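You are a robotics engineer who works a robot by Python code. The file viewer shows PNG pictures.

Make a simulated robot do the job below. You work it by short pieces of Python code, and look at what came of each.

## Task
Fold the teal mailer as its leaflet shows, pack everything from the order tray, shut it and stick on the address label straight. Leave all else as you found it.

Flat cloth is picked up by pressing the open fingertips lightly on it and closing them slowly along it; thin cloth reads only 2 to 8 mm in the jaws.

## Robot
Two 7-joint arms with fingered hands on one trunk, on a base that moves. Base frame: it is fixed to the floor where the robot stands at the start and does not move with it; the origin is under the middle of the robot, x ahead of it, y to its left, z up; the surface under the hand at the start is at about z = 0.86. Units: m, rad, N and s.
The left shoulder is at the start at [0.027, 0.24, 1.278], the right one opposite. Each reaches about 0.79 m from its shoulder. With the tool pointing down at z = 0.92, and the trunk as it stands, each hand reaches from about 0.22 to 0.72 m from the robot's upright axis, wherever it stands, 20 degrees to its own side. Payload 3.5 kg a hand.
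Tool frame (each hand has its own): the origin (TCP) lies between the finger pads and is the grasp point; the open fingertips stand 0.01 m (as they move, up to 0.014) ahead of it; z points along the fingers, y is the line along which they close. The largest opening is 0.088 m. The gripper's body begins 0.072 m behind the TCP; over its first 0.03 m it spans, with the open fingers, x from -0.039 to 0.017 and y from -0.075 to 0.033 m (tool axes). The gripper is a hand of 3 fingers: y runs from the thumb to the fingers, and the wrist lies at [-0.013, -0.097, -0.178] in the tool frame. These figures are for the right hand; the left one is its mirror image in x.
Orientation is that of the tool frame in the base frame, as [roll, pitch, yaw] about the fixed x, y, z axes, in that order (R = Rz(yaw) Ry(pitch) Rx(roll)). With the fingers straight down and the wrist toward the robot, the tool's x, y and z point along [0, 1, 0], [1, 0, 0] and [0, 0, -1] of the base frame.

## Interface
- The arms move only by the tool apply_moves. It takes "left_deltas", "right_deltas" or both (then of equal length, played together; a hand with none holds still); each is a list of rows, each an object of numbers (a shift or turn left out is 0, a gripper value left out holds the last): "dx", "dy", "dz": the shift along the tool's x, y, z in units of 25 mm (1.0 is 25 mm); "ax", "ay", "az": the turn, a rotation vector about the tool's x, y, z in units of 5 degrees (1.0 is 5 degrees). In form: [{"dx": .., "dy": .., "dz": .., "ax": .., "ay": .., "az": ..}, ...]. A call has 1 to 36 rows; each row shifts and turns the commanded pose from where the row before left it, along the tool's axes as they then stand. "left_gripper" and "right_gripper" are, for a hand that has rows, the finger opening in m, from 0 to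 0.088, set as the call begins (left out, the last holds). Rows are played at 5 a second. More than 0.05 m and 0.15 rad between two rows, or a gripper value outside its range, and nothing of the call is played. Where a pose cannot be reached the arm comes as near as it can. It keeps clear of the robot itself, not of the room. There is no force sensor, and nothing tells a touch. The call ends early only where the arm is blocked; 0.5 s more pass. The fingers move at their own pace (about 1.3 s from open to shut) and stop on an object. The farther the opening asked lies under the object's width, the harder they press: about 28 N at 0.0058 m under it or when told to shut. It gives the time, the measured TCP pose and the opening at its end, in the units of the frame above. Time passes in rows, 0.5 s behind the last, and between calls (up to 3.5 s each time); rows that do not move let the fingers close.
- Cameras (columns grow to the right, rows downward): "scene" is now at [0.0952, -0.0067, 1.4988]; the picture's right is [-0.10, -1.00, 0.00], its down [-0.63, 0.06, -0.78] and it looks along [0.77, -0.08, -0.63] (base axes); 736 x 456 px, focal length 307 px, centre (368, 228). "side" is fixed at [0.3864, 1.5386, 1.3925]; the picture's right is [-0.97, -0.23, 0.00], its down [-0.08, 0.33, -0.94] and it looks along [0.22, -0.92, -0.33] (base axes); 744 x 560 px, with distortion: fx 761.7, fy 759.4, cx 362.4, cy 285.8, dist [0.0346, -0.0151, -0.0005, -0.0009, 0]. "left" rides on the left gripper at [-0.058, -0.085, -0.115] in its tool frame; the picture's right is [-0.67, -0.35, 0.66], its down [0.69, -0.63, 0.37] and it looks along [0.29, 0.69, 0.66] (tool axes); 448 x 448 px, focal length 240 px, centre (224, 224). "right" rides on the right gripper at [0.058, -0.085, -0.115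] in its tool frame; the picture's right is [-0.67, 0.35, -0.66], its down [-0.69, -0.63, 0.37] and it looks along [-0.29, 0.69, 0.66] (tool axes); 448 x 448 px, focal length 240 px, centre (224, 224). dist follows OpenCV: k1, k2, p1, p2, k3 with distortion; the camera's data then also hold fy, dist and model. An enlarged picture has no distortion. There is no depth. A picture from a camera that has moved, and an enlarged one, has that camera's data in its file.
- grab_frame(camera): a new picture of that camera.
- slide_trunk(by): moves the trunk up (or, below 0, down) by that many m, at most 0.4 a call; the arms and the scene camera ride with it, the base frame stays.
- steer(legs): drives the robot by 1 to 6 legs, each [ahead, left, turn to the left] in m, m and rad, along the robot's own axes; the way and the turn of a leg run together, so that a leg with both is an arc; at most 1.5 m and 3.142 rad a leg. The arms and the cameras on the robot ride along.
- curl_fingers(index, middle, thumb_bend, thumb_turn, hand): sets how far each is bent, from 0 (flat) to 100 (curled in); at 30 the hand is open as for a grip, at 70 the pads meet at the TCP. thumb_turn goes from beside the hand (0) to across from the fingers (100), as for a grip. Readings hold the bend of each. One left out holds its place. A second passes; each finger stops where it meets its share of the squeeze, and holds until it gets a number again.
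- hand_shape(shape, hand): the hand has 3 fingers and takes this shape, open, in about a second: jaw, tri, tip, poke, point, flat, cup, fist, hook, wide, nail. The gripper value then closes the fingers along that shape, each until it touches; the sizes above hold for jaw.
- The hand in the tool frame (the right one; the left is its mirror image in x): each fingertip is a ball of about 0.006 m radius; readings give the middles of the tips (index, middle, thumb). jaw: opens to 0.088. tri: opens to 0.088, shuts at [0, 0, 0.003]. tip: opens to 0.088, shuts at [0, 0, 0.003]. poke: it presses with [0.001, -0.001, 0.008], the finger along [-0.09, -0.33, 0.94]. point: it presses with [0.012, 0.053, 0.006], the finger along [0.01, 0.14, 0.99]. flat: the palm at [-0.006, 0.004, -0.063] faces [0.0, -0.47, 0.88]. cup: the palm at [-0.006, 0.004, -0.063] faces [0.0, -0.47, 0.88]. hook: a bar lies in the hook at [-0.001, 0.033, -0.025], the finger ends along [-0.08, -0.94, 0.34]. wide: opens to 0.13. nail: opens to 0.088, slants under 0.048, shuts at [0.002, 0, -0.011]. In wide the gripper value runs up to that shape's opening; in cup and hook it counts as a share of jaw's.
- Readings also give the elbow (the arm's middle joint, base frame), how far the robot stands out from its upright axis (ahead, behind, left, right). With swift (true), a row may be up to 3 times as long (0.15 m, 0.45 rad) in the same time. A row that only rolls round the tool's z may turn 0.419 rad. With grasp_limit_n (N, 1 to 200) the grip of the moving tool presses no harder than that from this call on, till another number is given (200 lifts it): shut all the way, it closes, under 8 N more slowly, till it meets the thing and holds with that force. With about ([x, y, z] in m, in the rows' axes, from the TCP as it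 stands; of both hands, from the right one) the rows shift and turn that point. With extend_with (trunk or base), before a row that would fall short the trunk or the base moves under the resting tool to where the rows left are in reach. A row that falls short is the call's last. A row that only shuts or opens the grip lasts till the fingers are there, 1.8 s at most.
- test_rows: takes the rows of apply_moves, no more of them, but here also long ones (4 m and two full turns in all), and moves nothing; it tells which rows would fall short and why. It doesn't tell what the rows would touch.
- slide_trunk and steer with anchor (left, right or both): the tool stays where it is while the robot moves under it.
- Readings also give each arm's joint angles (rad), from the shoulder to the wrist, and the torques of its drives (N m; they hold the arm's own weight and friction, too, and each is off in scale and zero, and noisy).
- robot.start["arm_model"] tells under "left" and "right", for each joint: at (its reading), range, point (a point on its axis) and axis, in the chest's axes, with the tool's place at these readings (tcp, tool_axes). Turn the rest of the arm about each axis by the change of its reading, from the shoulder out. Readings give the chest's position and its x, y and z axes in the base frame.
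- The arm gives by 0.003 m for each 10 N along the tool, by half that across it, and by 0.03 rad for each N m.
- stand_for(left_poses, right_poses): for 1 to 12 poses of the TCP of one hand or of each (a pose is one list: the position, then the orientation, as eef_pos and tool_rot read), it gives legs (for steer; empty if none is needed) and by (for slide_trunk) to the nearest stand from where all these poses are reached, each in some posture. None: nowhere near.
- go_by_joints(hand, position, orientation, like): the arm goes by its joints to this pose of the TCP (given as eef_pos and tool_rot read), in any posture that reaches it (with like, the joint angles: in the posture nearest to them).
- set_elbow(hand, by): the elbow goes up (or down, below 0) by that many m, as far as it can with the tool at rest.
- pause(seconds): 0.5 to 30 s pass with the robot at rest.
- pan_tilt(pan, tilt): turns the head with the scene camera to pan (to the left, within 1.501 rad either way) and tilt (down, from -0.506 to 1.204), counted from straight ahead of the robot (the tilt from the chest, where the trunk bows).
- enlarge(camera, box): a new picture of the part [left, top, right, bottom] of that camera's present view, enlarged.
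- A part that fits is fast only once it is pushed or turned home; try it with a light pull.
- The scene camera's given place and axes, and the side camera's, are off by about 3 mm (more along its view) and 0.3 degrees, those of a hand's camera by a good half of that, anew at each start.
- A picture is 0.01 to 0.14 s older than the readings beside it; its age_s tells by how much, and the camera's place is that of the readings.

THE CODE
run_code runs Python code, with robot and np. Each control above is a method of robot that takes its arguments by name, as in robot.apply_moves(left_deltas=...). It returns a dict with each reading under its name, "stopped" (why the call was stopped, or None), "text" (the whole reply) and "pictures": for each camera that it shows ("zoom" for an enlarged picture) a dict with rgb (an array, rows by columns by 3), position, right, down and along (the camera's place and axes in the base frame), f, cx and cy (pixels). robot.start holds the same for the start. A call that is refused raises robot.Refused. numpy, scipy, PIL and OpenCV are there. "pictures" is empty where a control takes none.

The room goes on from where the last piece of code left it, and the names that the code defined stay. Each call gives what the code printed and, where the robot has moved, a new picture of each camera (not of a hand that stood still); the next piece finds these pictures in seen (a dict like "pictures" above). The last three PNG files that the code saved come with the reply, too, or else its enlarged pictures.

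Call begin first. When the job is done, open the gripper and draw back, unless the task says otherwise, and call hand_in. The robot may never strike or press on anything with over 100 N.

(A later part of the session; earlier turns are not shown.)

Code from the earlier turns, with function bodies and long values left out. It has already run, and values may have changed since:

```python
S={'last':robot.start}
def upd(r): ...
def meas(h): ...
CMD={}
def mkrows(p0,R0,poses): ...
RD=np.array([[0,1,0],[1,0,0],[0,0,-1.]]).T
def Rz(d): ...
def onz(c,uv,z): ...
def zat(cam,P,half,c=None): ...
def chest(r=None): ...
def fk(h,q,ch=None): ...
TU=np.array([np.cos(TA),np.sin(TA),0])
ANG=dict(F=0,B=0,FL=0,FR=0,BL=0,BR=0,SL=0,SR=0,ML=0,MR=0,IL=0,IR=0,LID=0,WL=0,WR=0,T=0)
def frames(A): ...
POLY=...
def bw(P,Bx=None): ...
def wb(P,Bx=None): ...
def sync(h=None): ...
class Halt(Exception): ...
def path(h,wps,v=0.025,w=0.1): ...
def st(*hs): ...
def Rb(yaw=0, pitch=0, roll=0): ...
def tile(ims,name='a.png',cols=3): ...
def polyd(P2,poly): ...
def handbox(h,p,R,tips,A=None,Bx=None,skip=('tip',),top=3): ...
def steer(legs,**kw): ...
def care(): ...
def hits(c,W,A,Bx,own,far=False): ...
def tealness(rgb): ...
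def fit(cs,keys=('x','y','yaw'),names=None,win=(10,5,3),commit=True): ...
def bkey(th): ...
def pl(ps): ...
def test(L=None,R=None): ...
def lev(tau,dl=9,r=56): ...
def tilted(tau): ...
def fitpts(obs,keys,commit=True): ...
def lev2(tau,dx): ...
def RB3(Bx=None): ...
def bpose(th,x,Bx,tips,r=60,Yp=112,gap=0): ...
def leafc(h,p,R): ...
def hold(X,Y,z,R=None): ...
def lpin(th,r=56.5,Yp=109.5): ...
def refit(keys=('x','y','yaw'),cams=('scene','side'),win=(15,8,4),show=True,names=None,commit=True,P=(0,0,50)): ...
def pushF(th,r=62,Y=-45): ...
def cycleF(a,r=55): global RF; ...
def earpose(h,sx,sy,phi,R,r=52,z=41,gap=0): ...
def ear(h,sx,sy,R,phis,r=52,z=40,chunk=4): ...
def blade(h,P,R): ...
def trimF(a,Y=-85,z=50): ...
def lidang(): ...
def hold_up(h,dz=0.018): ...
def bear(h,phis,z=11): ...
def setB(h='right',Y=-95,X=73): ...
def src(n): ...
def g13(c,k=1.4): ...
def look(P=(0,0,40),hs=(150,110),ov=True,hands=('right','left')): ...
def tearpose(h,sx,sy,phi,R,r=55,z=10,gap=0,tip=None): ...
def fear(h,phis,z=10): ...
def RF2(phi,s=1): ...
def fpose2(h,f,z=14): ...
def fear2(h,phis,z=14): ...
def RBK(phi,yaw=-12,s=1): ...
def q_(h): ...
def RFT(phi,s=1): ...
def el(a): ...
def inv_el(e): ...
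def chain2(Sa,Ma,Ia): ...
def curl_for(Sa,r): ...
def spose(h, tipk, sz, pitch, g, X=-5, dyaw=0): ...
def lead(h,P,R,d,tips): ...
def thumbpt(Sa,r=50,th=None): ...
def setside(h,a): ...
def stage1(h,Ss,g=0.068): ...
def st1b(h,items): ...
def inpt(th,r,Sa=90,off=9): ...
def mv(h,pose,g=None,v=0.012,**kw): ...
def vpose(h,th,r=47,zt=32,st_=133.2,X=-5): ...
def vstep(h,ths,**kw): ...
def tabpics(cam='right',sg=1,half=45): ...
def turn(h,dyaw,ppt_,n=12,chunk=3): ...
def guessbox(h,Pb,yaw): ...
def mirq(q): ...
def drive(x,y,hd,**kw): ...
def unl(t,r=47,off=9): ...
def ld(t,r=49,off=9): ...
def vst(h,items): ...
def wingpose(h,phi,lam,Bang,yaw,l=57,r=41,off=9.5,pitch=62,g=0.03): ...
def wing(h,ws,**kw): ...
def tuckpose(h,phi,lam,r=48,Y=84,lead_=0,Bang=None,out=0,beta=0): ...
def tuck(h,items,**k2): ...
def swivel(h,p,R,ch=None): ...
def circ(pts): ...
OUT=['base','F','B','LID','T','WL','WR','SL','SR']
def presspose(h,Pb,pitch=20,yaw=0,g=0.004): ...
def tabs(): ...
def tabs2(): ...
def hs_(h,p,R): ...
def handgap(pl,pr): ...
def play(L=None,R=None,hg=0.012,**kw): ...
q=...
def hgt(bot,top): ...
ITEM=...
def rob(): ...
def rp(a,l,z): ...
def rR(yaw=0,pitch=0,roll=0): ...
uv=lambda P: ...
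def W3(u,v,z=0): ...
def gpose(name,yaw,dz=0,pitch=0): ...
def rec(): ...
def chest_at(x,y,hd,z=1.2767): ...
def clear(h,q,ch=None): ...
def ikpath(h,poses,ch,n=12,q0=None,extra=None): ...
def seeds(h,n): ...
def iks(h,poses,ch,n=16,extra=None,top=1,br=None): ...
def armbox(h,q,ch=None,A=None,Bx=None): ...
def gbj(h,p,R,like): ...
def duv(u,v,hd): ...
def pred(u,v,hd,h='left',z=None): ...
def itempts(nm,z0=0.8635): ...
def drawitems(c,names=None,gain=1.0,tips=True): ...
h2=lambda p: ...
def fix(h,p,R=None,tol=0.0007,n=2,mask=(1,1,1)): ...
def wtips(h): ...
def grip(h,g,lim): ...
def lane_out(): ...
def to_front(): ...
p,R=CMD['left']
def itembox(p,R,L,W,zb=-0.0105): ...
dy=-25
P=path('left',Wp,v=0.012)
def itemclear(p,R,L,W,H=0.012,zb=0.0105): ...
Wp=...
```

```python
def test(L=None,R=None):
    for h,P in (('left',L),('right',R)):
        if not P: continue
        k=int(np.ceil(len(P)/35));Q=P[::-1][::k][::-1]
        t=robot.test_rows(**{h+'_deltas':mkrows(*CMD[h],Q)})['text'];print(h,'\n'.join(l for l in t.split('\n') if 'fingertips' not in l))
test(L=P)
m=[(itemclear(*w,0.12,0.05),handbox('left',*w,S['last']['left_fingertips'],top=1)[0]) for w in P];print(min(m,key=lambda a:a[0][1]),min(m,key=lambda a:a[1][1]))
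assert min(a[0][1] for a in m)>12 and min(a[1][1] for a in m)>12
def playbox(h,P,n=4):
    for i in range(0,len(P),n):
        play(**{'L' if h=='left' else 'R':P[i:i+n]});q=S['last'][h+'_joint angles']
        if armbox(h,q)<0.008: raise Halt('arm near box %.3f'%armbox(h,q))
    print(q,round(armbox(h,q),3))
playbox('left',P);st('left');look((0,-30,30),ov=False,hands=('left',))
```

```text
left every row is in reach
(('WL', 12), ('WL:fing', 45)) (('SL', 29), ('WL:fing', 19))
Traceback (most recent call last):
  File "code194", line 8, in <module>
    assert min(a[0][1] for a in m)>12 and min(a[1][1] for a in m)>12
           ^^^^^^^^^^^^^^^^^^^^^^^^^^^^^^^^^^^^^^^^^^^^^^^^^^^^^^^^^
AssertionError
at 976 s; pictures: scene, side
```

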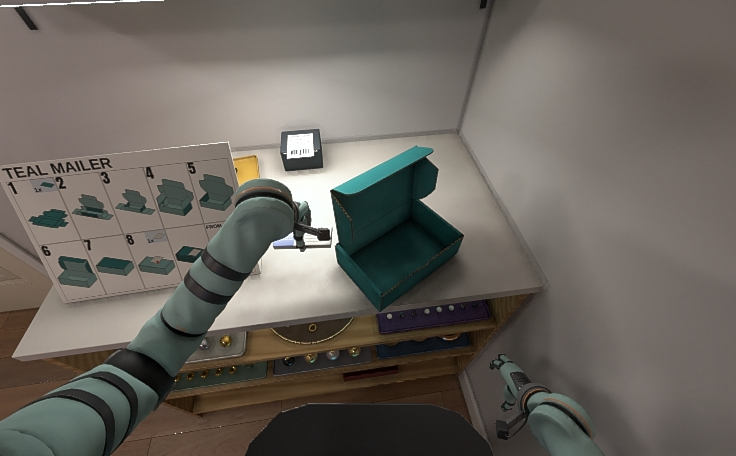

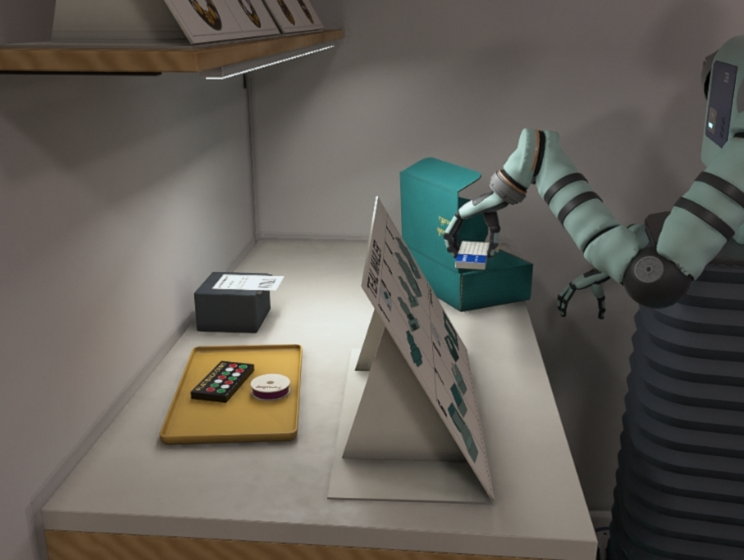

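```python
def playbox(h,P,n=4):
    for i in range(0,len(P),n):
        play(**{'L' if h=='left' else 'R':P[i:i+n]});q=S['last'][h+'_joint angles']
        if armbox(h,q)<0.008: raise Halt('arm near box %.3f'%armbox(h,q))
    print(q,round(armbox(h,q),3))
Wp=[(bw((70,205,128)),Rb(-39)),(bw((0,205,118)),Rb(-39)),(bw((-56,170,112)),Rb(-39)),(bw((-56,70,112)),Rb(-35)),(bw((-25,0,108)),Rb(dy)),(bw((0,-30,95)),Rb(dy)),(bw((0,-30,25)),Rb(dy))]
P=path('left',Wp,v=0.012)
print([itemclear(*w,0.12,0.05)[1] for w in P])
playbox('left',P);st('left');look((0,-30,30),ov=False,hands=('left',))
```

```text
[14, 18, 23, 28, 28, 28, 30, 36, 41, 39, 36, 33, 32, 31, 30, 29, 29, 29, 29, 29, 29, 29, 29, 29, 29, 28, 28, 28, 27, 26, 26, 26, 25, 26, 29, 24, 20, 20, 20, 20, 20, 20]
[1.199, -0.091, -1.353, 0.796, 0.922, -1.461, 2.016] 0.046
left box [ -0.4 -28.1  25. ] m-cmd [-1.4  1.2 -0. ] rot [-0.2  0.  -0.2] w 0.0438 [49.0, 49.0, 50.0, 99.0] tips [[23.4, -44.9, 21.8], [29.8, -31.2, 22.6], [-26.3, -17.7, 22.7]] wall 0.201 leaf 0.27
at 991 s; pictures: scene, left, side, a.png
```

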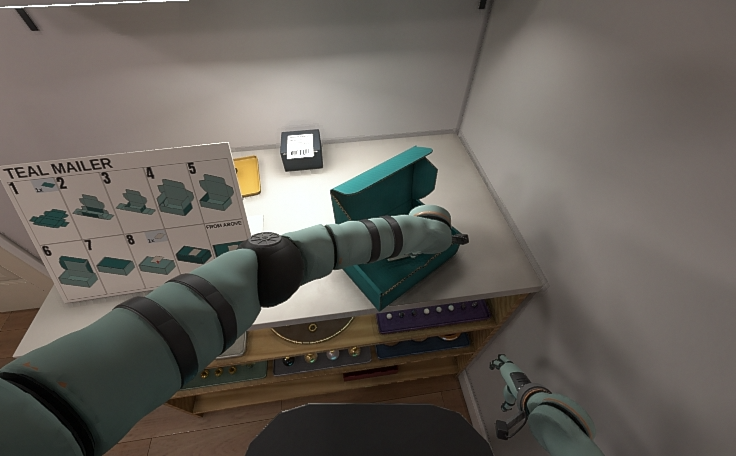

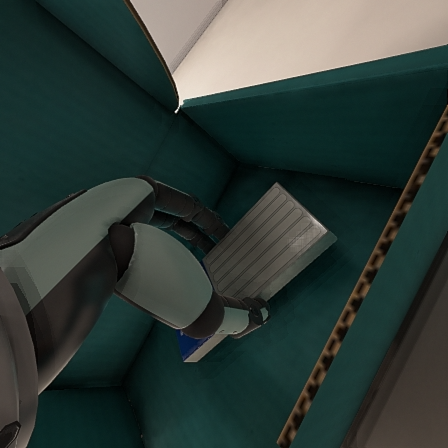

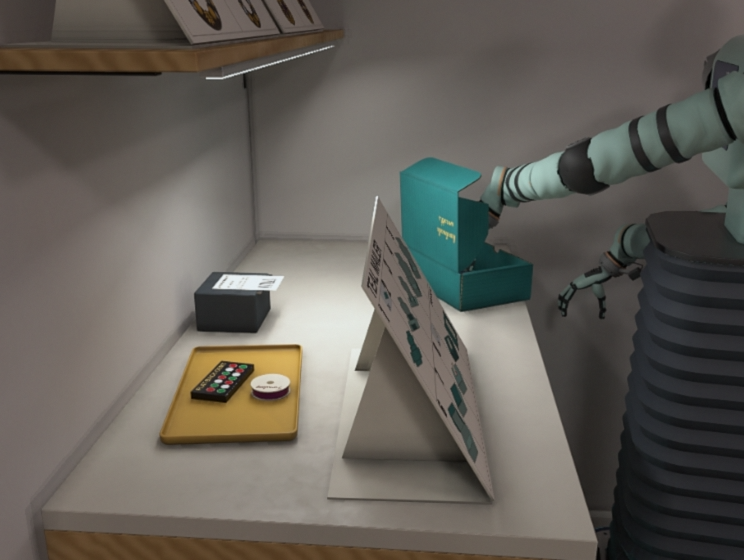

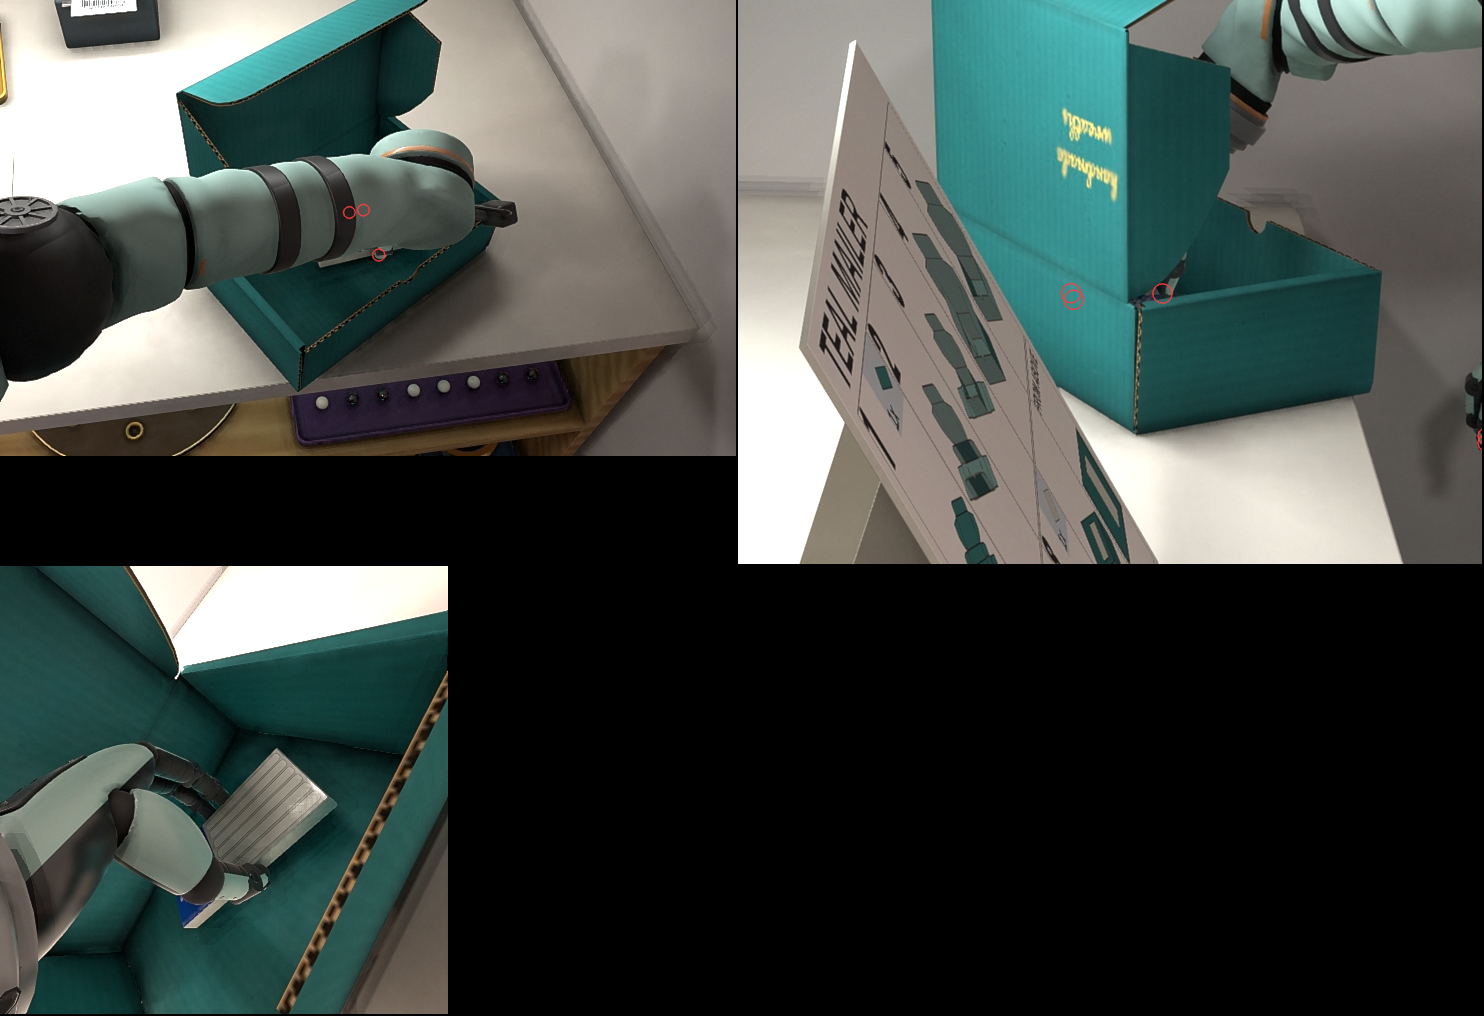

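```python
P=path('left',[(bw((0,-30,14)),Rb(-20)),(bw((0,-30,9.3)),Rb(-20))],v=0.005);test(L=P);playbox('left',P);st('left')
grip('left',0.064,10);st('left')
P=path('left',[(bw((0,-30,45)),Rb(-20)),(bw((-5,-25,95)),Rb(-25)),(bw((-30,5,108)),Rb(-30))],v=0.012);playbox('left',P)
look((0,-30,30),ov=False,hands=('left',))
```

```text
left every row is in reach
[1.232, -0.185, -1.457, 0.611, 0.99, -1.391, 2.072] 0.03
left box [ -0.9 -28.6   9.1] m-cmd [-1.5  0.5 -0.2] rot [-0.1 -0.1 -0.1] w 0.0438 [49.0, 49.0, 50.0, 100.0] tips [[24.1, -42.4, 6.2], [28.8, -30.3, 5.9], [-27.0, -19.3, 6.5]] wall 0.193 leaf 0.291
left box [ -0.9 -28.7   8.6] m-cmd [-1.5  0.4 -0.7] rot [-0.1 -0.1 -0.1] w 0.0652 [41.0, 36.0, 42.0, 99.0] tips [[32.6, -47.4, 5.2], [42.5, -34.8, 5.9], [-37.0, -14.4, 6.7]] wall 0.193 leaf 0.29
[1.363, 0.157, -1.443, 1.365, 1.225, -1.763, 2.293] 0.066
at 998 s; pictures: scene, left, side, a.png
```

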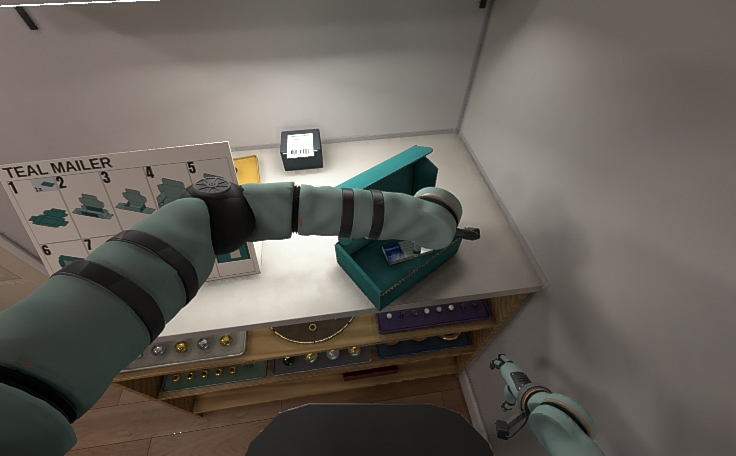

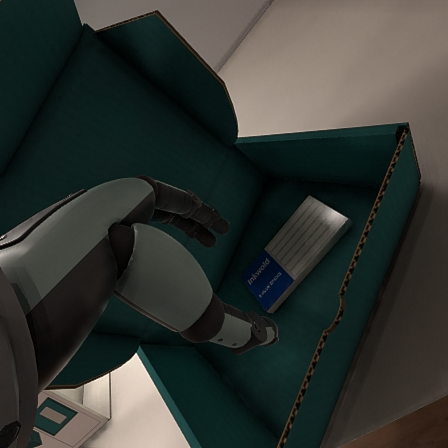

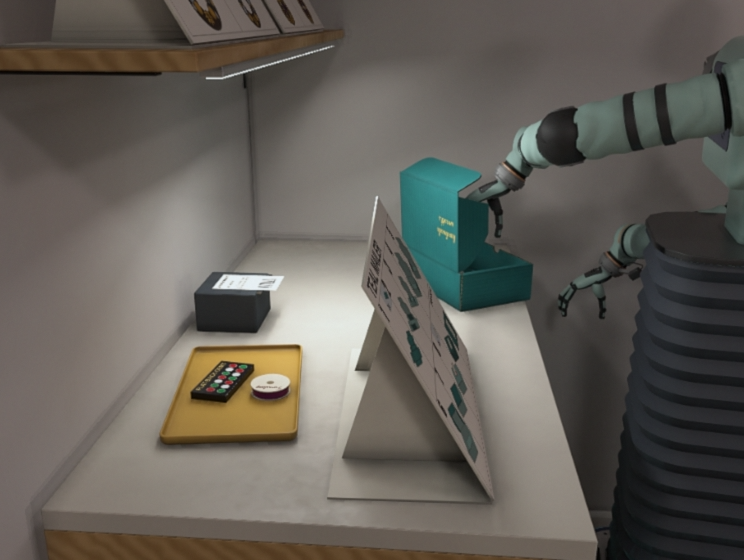

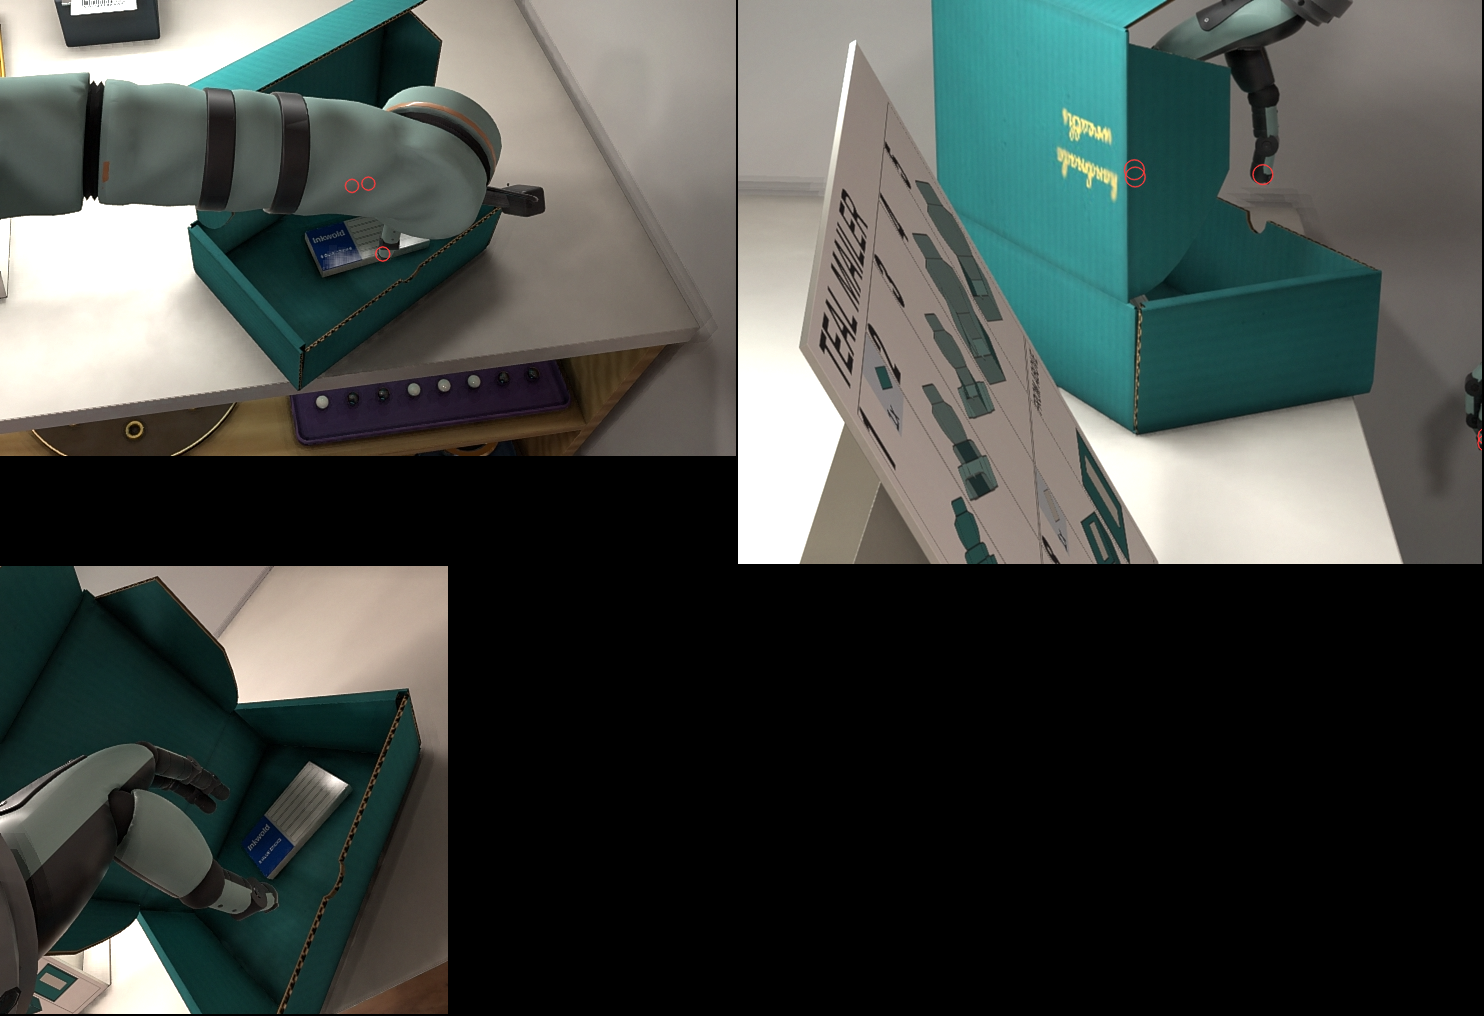

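```python
def elbow_in(lim=0.41):
    for k in range(6):
        if S['last']['stands out'][2]<=lim: break
        upd(robot.set_elbow(hand='left',by=-0.04))
    sync();print('out',S['last']['stands out'],S['last']['left_joint angles'])
def to_tray(u0=0.54,v0=1.045):
    duv(-0.14,0.16,0)
    mv('left',(rp(0.48,0.28,1.02),rR(0,10)),g=0.075,v=0.025);elbow_in()
    duv(-0.14,1.32,0)
    duv(0.08,1.40,-81.9)
    duv(u0,1.37,-81.9)
    assert min(pred(u0,v,rob()[1])[k] for v in (1.2,1.1,v0) for k in ('leaf','back','shelf'))>0.04
    assert abs(rob()[0]@TU-u0)<0.02
    duv(u0,v0,rob()[1])
    upd(robot.pan_tilt(pan=0.45,tilt=0.85))
to_tray()
```

```text
robot [-0.1583, 0.1405, -0.002]
uv (-0.137, 0.161) -0.1 {'left': {'wall': 0.271, 'leaf': 0.351, 'shelf': 0.525, 'back': 0.653, 'tab': 0.17}, 'right': {'wall': 0.138, 'leaf': 0.627, 'shelf': 0.869, 'back': 0.913, 'tab': 0.316}}
out [0.528, 0.247, 0.515, 0.383] [0.274, 0.761, -0.218, 2.105, 0.899, -1.587, 1.079]
robot [-0.3201, 1.2833, -0.006]
uv (-0.136, 1.316) -0.3 {'left': {'wall': 1.81, 'leaf': 0.811, 'shelf': 0.866, 'back': 0.6, 'tab': 0.738}, 'right': {'wall': 1.294, 'leaf': 0.494, 'shelf': 0.896, 'back': 0.918, 'tab': 0.381}}
robot [-0.1201, 1.4021, -1.401]
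uv (0.079, 1.405) -80.3 {'left': {'wall': 1.246, 'leaf': 0.277, 'shelf': 0.473, 'back': 0.437, 'tab': 0.26}, 'right': {'wall': 1.451, 'leaf': 0.814, 'shelf': 1.08, 'back': 1.117, 'tab': 0.688}}
STOPPED: stopped in leg 2: the robot was blocked; the commanded pose is now the measured one
robot [0.3463, 1.4298, -1.408]
uv (0.544, 1.367) -80.7 {'left': {'wall': 1.21, 'leaf': 0.219, 'shelf': 0.231, 'back': -0.023, 'tab': 0.237}, 'right': {'wall': 1.416, 'leaf': 0.441, 'shelf': 0.704, 'back': 0.657, 'tab': 0.34}}
Traceback (most recent call last):
  File "code197", line 16, in <module>
    to_tray()
    ~~~~~~~^^
  File "code197", line 12, in to_tray
    assert min(pred(u0,v,rob()[1])[k] for v in (1.2,1.1,v0) for k in ('leaf','back','shelf'))>0.04
           ^^^^^^^^^^^^^^^^^^^^^^^^^^^^^^^^^^^^^^^^^^^^^^^^^^^^^^^^^^^^^^^^^^^^^^^^^^^^^^^^^^^^^^^
AssertionError
at 1026 s; pictures: scene, right, left, side
```

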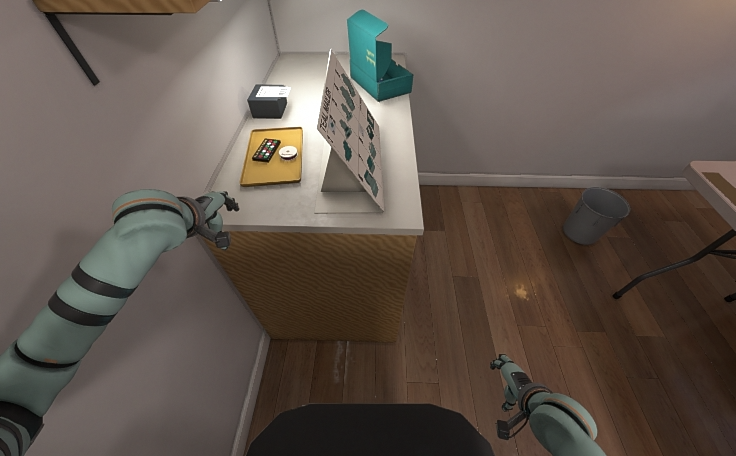

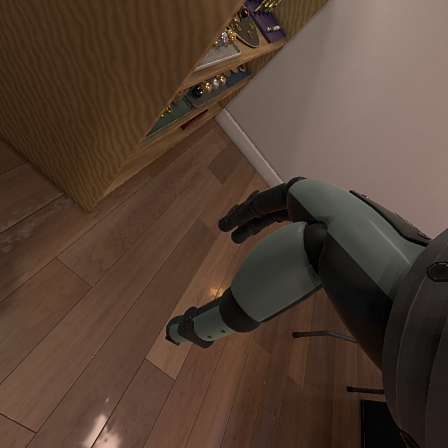

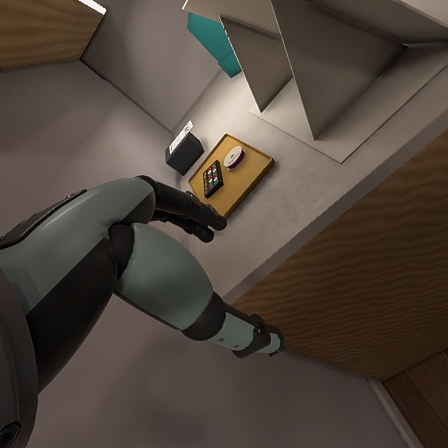

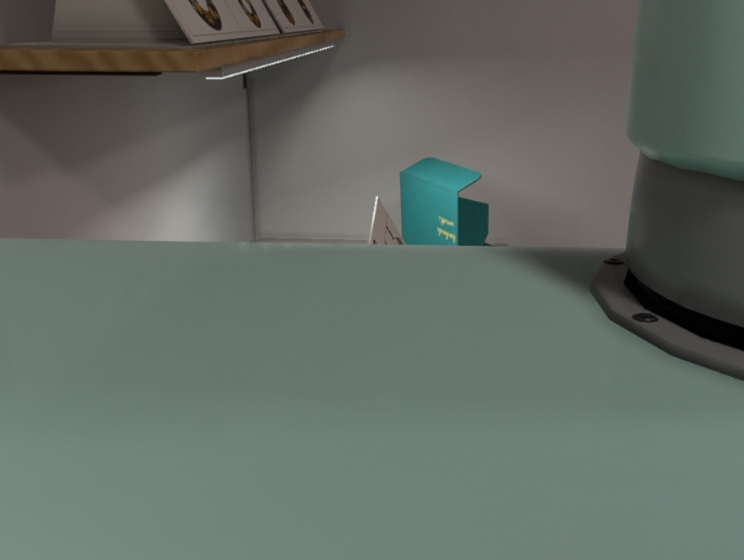

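```python
print(S['last']['text'])
steer([[0,-0.14,0]])
print(S['last']['stands out'],S['last']['left_elbow'],S['last']['left_joint angles'])
r=upd(robot.set_elbow(hand='left',by=-0.05));print(r['text'])
```

```text
time: 1026.0
left_eef_pos: [0.7008, 1.0121, 1.0182]
left_tool_rot: [2.966, 0.006, 0.174]
left_width: 0.0731
left_shape: jaw
left_bend: [36.0, 36.0, 38.0, 98.0]
left_fingertips: [[-0.0049, 0.0435, 0.0038], [0.0092, 0.0436, 0.0029], [0.0005, -0.0442, 0.0021]]
left_joint angles: [0.276, 0.759, -0.222, 2.105, 0.894, -1.588, 1.082]
left_joint torques: [7.68, 5.7, 4.61, 2.68, -0.2, 0.21, 0.09]
left_elbow: [0.7945, 1.3866, 1.0754]
right_eef_pos: [0.0992, 1.1412, 0.7396]
right_tool_rot: [3.141, 0.004, 0.168]
right_width: 0.0693
right_shape: jaw
right_bend: [39.0, 38.0, 39.0, 98.0]
right_fingertips: [[0.005, 0.0412, 0.0027], [-0.0089, 0.041, 0.003], [0.0006, -0.0417, 0.002]]
right_joint angles: [-0.508, 0.326, -0.173, 1.868, 0.325, -0.757, 0.37]
right_joint torques: [-0.69, 3.22, 0.26, 3.94, -0.15, 0.38, 0.04]
right_elbow: [0.0079, 1.4938, 1.0242]
trunk travel left (down, up): [-0.356, 0.099]
robot x, y, heading: [0.3463, 1.4298, -1.408]
stands out: [0.528, 0.259, 0.515, 0.383]
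chest position: [0.3408, 1.4501, 1.2813]
chest axes: [[0.1679, -0.9854, -0.028], [0.9858, 0.168, -0.0002], [0.0049, -0.0275, 0.9996]]
head pan, tilt: [0.0, 0.848]
stopped in leg 2: the robot was blocked; the commanded pose is now the measured one
robot [0.2077, 1.4051, -1.397]
[0.528, 0.258, 0.513, 0.385] [0.6587, 1.3622, 1.0718] [0.278, 0.759, -0.223, 2.105, 0.894, -1.588, 1.082]
time: 1028.7
left_eef_pos: [0.5636, 0.9896, 1.02]
left_tool_rot: [2.966, 0.005, 0.176]
left_width: 0.0731
left_shape: jaw
left_bend: [36.0, 36.0, 38.0, 98.0]
left_fingertips: [[-0.0049, 0.0435, 0.0038], [0.0092, 0.0436, 0.0029], [0.0005, -0.0442, 0.0021]]
left_joint angles: [0.241, 0.48, -0.031, 2.105, 0.857, -1.733, 0.864]
left_joint torques: [7.22, 3.98, 3.23, 3.71, -0.1, 0.23, 0.14]
left_elbow: [0.5976, 1.3579, 1.0263]
right_eef_pos: [-0.0376, 1.1178, 0.7389]
right_tool_rot: [3.141, 0.002, 0.172]
right_width: 0.0693
right_shape: jaw
right_bend: [39.0, 38.0, 39.0, 98.0]
right_fingertips: [[0.005, 0.0412, 0.0027], [-0.0089, 0.041, 0.003], [0.0006, -0.0417, 0.002]]
right_joint angles: [-0.508, 0.326, -0.173, 1.869, 0.325, -0.759, 0.372]
right_joint torques: [-1.01, 3.79, 0.23, 4.15, -0.11, 0.37, 0.04]
right_elbow: [-0.1321, 1.4694, 1.024]
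trunk travel left (down, up): [-0.356, 0.099]
robot x, y, heading: [0.208, 1.4052, -1.397]
stands out: [0.528, 0.258, 0.442, 0.383]
chest position: [0.2032, 1.4265, 1.2801]
chest axes: [[0.1708, -0.9849, -0.0283], [0.9853, 0.1709, 0.0003], [0.0045, -0.028, 0.9996]]
head pan, tilt: [0.0, 0.848]
at 1029 s; pictures: scene, right, left, side
```

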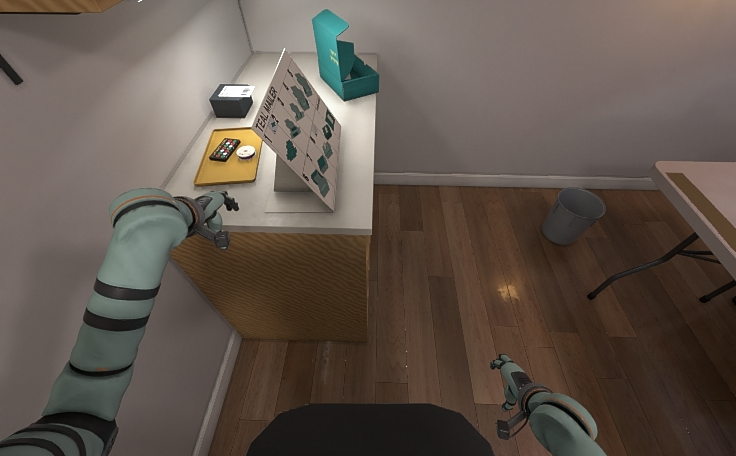

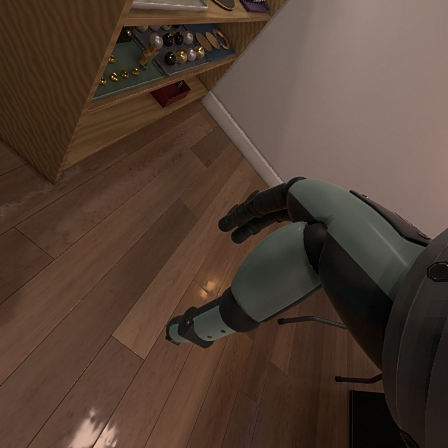

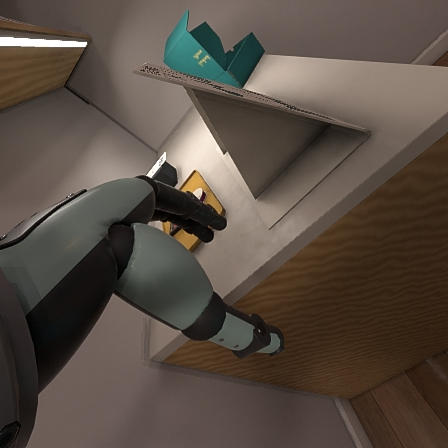

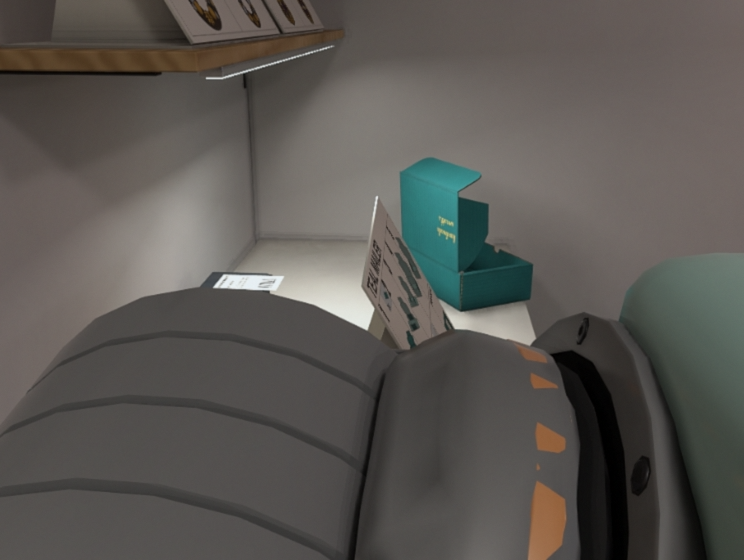

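```python
def elbow_in(lim=0.40):
    for k in range(12):
        if S['last']['stands out'][2]<=lim: break
        upd(robot.set_elbow(hand='left',by=-0.04))
    sync();print('out',S['last']['stands out'],S['last']['left_joint angles'])
    assert S['last']['stands out'][2]<=lim+0.015
def drivecheck(u,v,hd,m=0.035):
    o,h0=rob();P1=W3(u,v);t,Rc=chest();tl=Rz(-h0)@(t-o);Rl=Rz(-h0)@Rc
    st_=[(o+(P1-o)*k,h0) for k in np.linspace(0,1,12)]+[(P1,h0+(hd-h0)*k) for k in np.linspace(0,1,10)[1:]]
    for h in ('left','right'):
        q=S['last'][h+'_joint angles'];cs=[clear(h,q,(p+Rz(a)@tl,Rz(a)@Rl)) for p,a in st_]
        for k in cs[0]:
            mn=min(c[k] for c in cs)
            if mn<m and mn<cs[0][k]-0.003: raise Halt('drive: %s %s %.3f'%(h,k,mn))
        mb=[armbox(h,q,(p+Rz(a)@tl,Rz(a)@Rl)) for p,a in st_]
        if min(mb)<0.02 and min(mb)<mb[0]-0.003: raise Halt('drive: %s box %.3f'%(h,min(mb)))
def duv(u,v,hd,m=0.035,**kw):
    if not kw: drivecheck(u,v,hd,m)
    P0=W3(u,v);r=drive(P0[0],P0[1],hd,**kw);print('uv',uv(rob()[0]),round(rob()[1],1),{h:min(clear(h,S['last'][h+'_joint angles']).items(),key=lambda kv:kv[1]) for h in ('left','right')})
    if r['stopped']: raise Halt('drive stopped')
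elbow_in()
duv(0.42,1.37,-81.9)
duv(0.535,1.36,rob()[1])
duv(0.535,1.045,rob()[1])
upd(robot.pan_tilt(pan=0.45,tilt=0.85))
```

```text
out [0.528, 0.258, 0.351, 0.384] [0.267, 0.119, 0.195, 2.107, 0.745, -1.854, 0.552]
robot [0.2227, 1.4148, -1.431]
uv (0.42, 1.369) -82.0 {'left': ('leaf', 0.144), 'right': ('tab', 0.42)}
robot [0.3404, 1.4228, -1.438]
uv (0.537, 1.361) -82.4 {'left': ('back', 0.137), 'right': ('tab', 0.351)}
robot [0.3758, 1.1149, -1.437]
uv (0.529, 1.051) -82.3 {'left': ('leaf', 0.051), 'right': ('tab', 0.138)}
at 1037 s; pictures: scene, right, left, side
```

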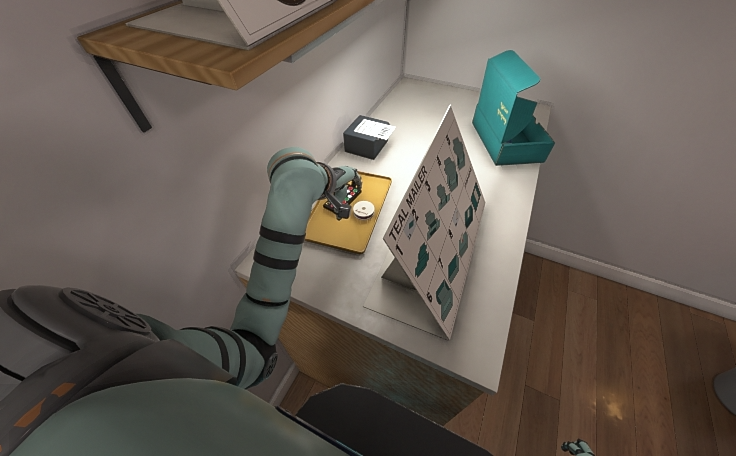

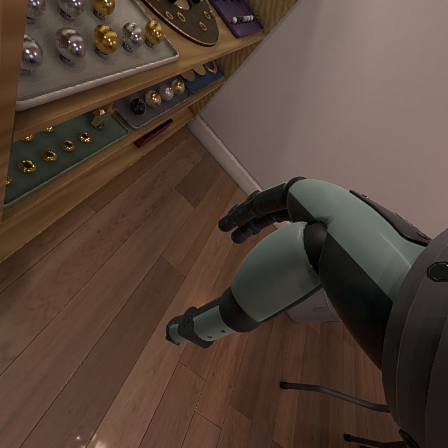

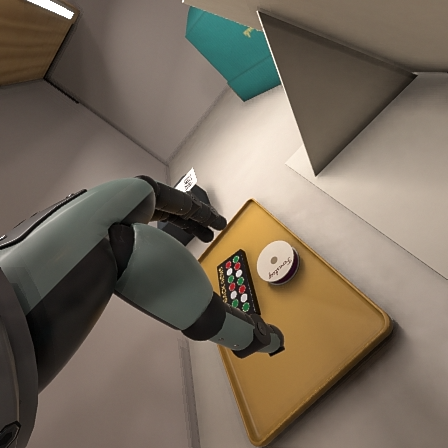

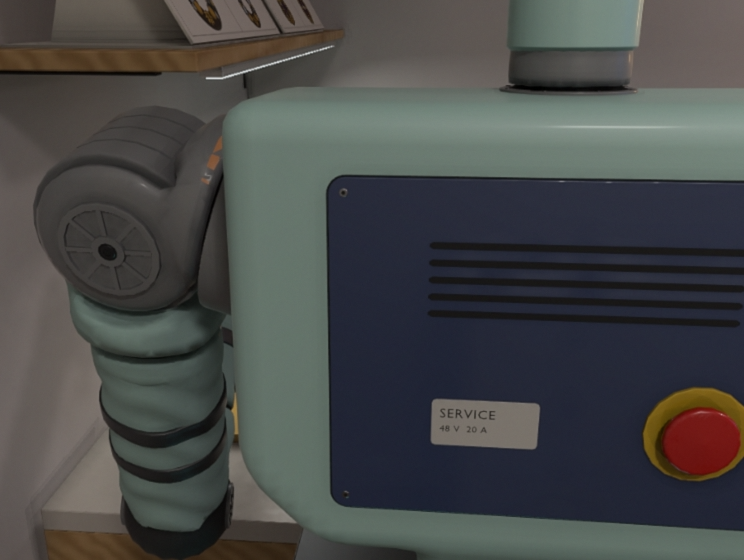

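```python
def care_left(m=0.05):
    for k in range(4):
        if clear('left',S['last']['left_joint angles'])['back']>=m: break
        q=S['last']['left_joint angles'];e=fk('left',q)[2][3]
        if 1.02-e@TU-0.06>m+0.005: break
        upd(robot.set_elbow(hand='left',by=-0.025));print('left elbow lowered')
def playl(P,n=3,**kw):
    for i in range(0,len(P),n):
        play(L=P[i:i+n],**(kw if i==0 else {}));care_left()
    print(S['last']['left_joint angles'],clear('left',S['last']['left_joint angles']))
p,R=CMD['left'];playl(path('left',[(p+TU*0.02,R)],v=0.012))
upd(robot.slide_trunk(by=-0.05));sync();care_left()
it=ITEM['spool'];Rg=Rz(-90)@RD;pg=np.r_[it['c'],0.8765]-Rg@np.array([0.001,0,0])
P=path('left',[(pg+[0,0,0.04],Rg)],v=0.012);test(L=P+path('left',[(pg+[0,0,0.04],Rg),(pg,Rg)],v=0.012)[len(P):]);playl(P,gl=0.078);fix('left',pg+[0,0,0.04],Rg)
tile([drawitems(zat('left',pg,130),['spool','gem'])],cols=2)
```

```text
[0.25, 0.218, 0.195, 2.093, 0.813, -1.827, 0.583] {'wall': 0.888, 'leaf': 0.071, 'shelf': 0.086, 'back': 0.136, 'tab': 0.149}
left every row is in reach
[0.588, 0.419, 0.028, 1.456, 0.918, -1.592, 0.443] {'wall': 0.768, 'leaf': 0.073, 'shelf': 0.167, 'back': 0.1, 'tab': 0.096}
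at 1044 s; pictures: scene, right, left, side, a.png
```

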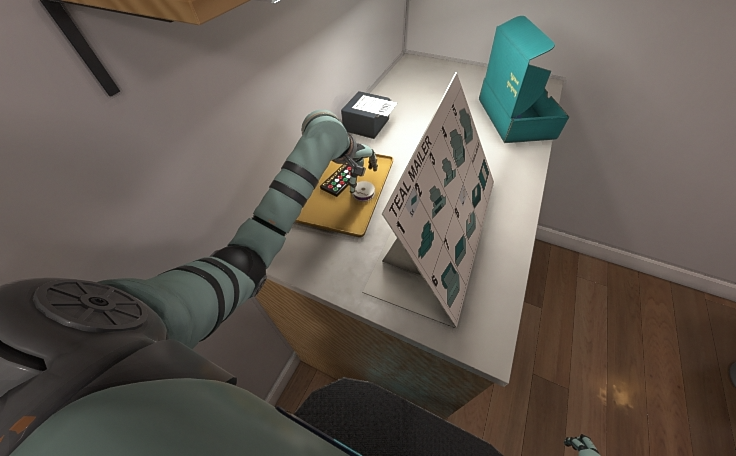

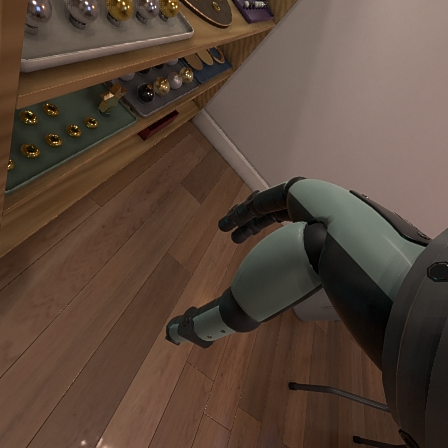

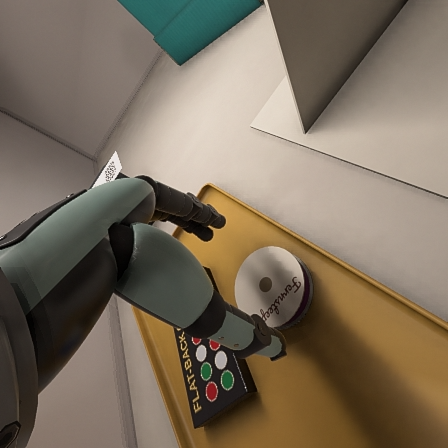

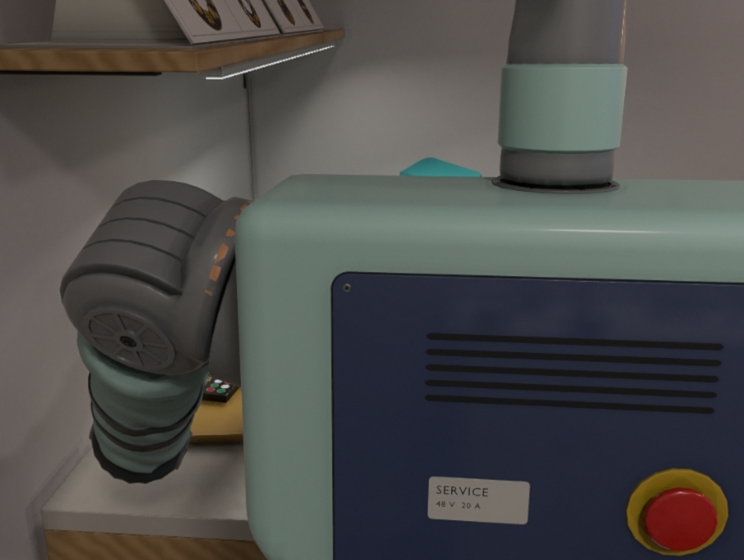

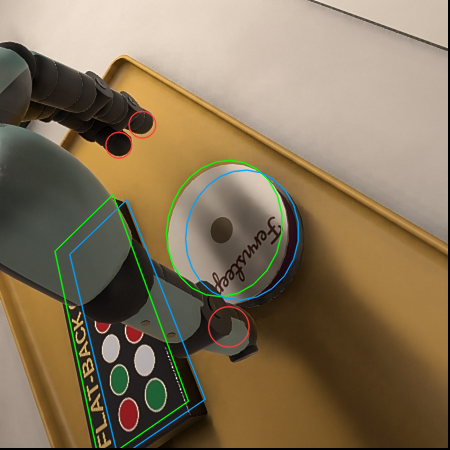

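```python
z=zat('left',pg,130);c0=onz(z,(223,230),0.880);print(c0)
ITEM['spool']['c']=(c0[:2]*2+ITEM['spool']['c'])/3
pg=np.r_[ITEM['spool']['c'],0.8765]-Rg@np.array([0.001,0,0])
p,R=CMD['left'];pm=meas('left')[0];playl(path('left',[(p+(pg+[0,0,0.01]-pm),R)],v=0.008));fix('left',pg+[0,0,0.01],Rg)
p,R=CMD['left'];playl(path('left',[(p-[0,0,0.0095],R)],v=0.005));print(meas('left')[0]-pg,wtips('left').round(4))
grip('left',0.04,10);print(S['last']['left_width'],wtips('left').round(4))
p,R=CMD['left'];playl(path('left',[(p+[0,0,0.03],R)],v=0.008))
print(S['last']['left_width'],wtips('left').round(4))
tile([zat('scene',pg,45)['rgb'],zat('left',meas('left')[0],130)['rgb']],cols=2)
```

```text
[0.7555 0.5847 0.88  ]
[0.545, 0.405, 0.003, 1.426, 0.862, -1.482, 0.394] {'wall': 0.773, 'leaf': 0.067, 'shelf': 0.182, 'back': 0.102, 'tab': 0.067}
[0.538, 0.4, -0.002, 1.412, 0.845, -1.456, 0.391] {'wall': 0.773, 'leaf': 0.065, 'shelf': 0.183, 'back': 0.103, 'tab': 0.059}
[-0.0009 -0.0001  0.0015] [[0.7487 0.5391 0.8745]
 [0.7637 0.5383 0.8752]
 [0.7535 0.6296 0.8757]]
0.0526 [[0.7491 0.5503 0.8746]
 [0.7632 0.5488 0.8737]
 [0.7541 0.6145 0.8753]]
[0.564, 0.412, 0.017, 1.473, 0.894, -1.569, 0.45] {'wall': 0.773, 'leaf': 0.068, 'shelf': 0.176, 'back': 0.101, 'tab': 0.09}
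0.0524 [[0.7483 0.5518 0.9048]
 [0.7621 0.5504 0.9054]
 [0.7509 0.6164 0.906 ]]
at 1050 s; pictures: scene, left, side, a.png
```

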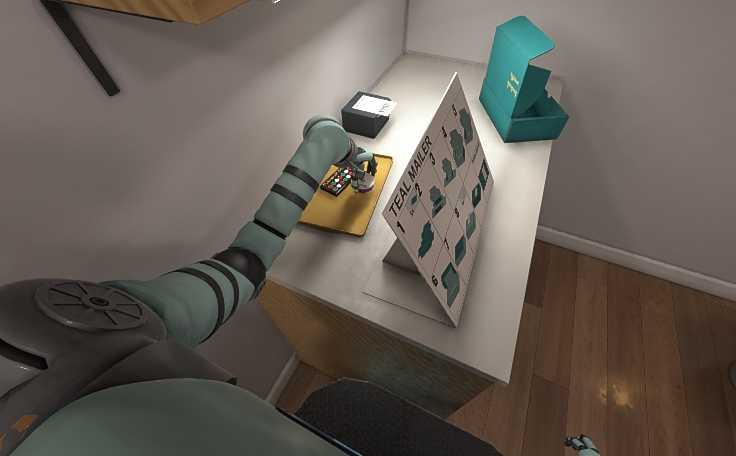

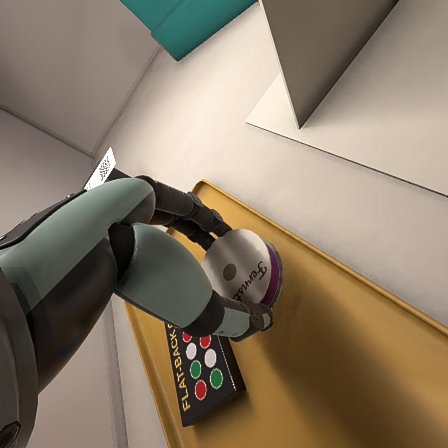

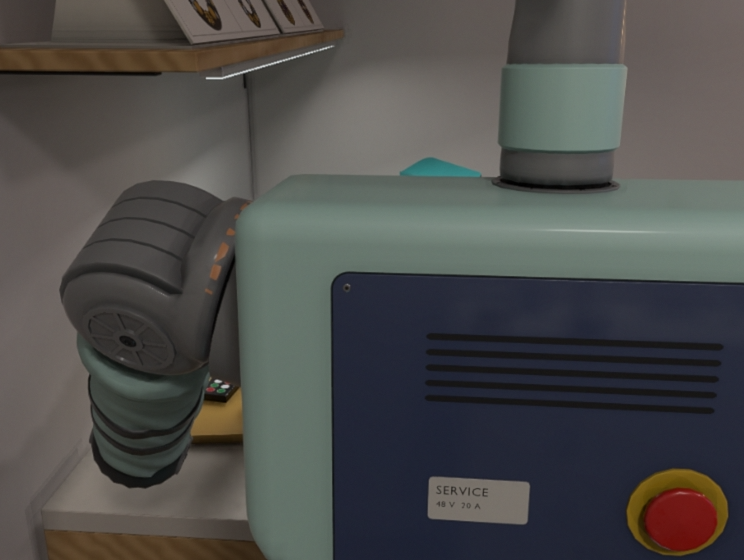

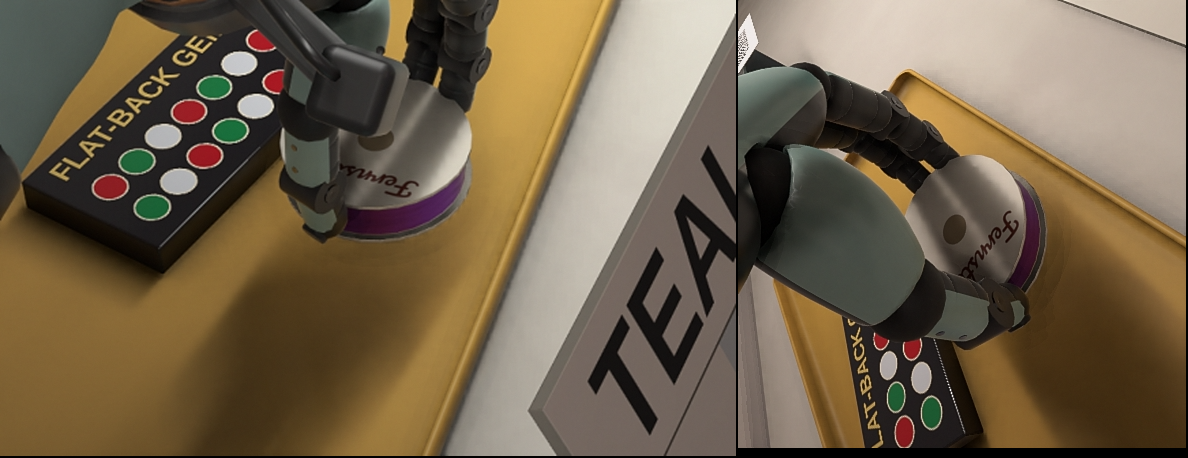

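```python
def lane_out():
    playl(path('left',[(rp(0.49,0.285,0.955),rR(0,0))],v=0.012))
    upd(robot.slide_trunk(by=float(1.28-chest()[0][2])));sync();elbow_in(0.42)
    duv(rob()[0]@TU,1.38,rob()[1]);print(S['last']['left_width'])
def to_front():
    duv(0.05,1.38,0);duv(-0.14,1.30,0);duv(-0.14,0.13,0)
    upd(robot.pan_tilt(pan=0.0,tilt=0.85))
    mv('left',(rp(0.39,-0.02,0.978),rR(0,0)),v=0.02)
    duv(0.0,0.11,0);duv(0.05,0.11,0)
    print(S['last']['left_width']);st('left')
p,R=CMD['left'];playl(path('left',[(p+[0,0,0.03],R)],v=0.01))
lane_out();to_front()
refit(('x','y','yaw'),names=OUT,P=(0,0,90),win=(10,4))
```

```text
[0.593, 0.428, 0.037, 1.517, 0.944, -1.67, 0.503] {'wall': 0.773, 'leaf': 0.074, 'shelf': 0.148, 'back': 0.098, 'tab': 0.098}
[0.393, 0.346, 0.063, 1.958, 0.953, -1.995, 0.829] {'wall': 0.86, 'leaf': 0.046, 'shelf': 0.128, 'back': 0.109, 'tab': 0.097}
out [0.553, 0.256, 0.372, 0.381] [0.394, 0.278, 0.101, 1.911, 0.904, -1.995, 0.757]
robot [0.3303, 1.4487, -1.43]
uv (0.531, 1.388) -81.9 {'left': ('back', 0.112), 'right': ('tab', 0.37)}
0.0517
robot [-0.1508, 1.3667, 0.018]
uv (0.043, 1.374) 1.0 {'left': ('back', 0.401), 'right': ('tab', 0.293)}
robot [-0.3277, 1.2654, 0.004]
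uv (-0.146, 1.299) 0.2 {'left': ('back', 0.58), 'right': ('tab', 0.378)}
robot [-0.1665, 0.1012, -0.013]
uv (-0.151, 0.124) -0.7 {'left': ('leaf', 0.176), 'right': ('wall', 0.098)}
robot [-0.0173, 0.1038, -0.0]
uv (-0.003, 0.105) -0.0 {'left': ('tab', 0.161), 'right': ('wall', 0.087)}
robot [0.0333, 0.1166, -0.003]
uv (0.049, 0.111) -0.2 {'left': ('tab', 0.152), 'right': ('wall', 0.092)}
0.0509
left box [-41.2 116.5 113.4] m-cmd [0. 0. 0.] rot [0. 0. 0.] w 0.0509 [46.0, 45.0, 48.0, 100.0] tips [[-19.2, 91.9, 110.8], [-9.6, 102.2, 108.9], [-65.7, 135.4, 110.5]] wall 0.326 leaf 0.239
fit {'x': 0.5349, 'y': 0.0378, 'yaw': 38.9} med res mm 0.52 {'base': 2, 'F': 17, 'B': 1, 'LID': 5, 'T': 55, 'SL': 15, 'WL': 18, 'SR': 7, 'WR': 22}
at 1083 s; pictures: scene, right, left, side, a.png
```

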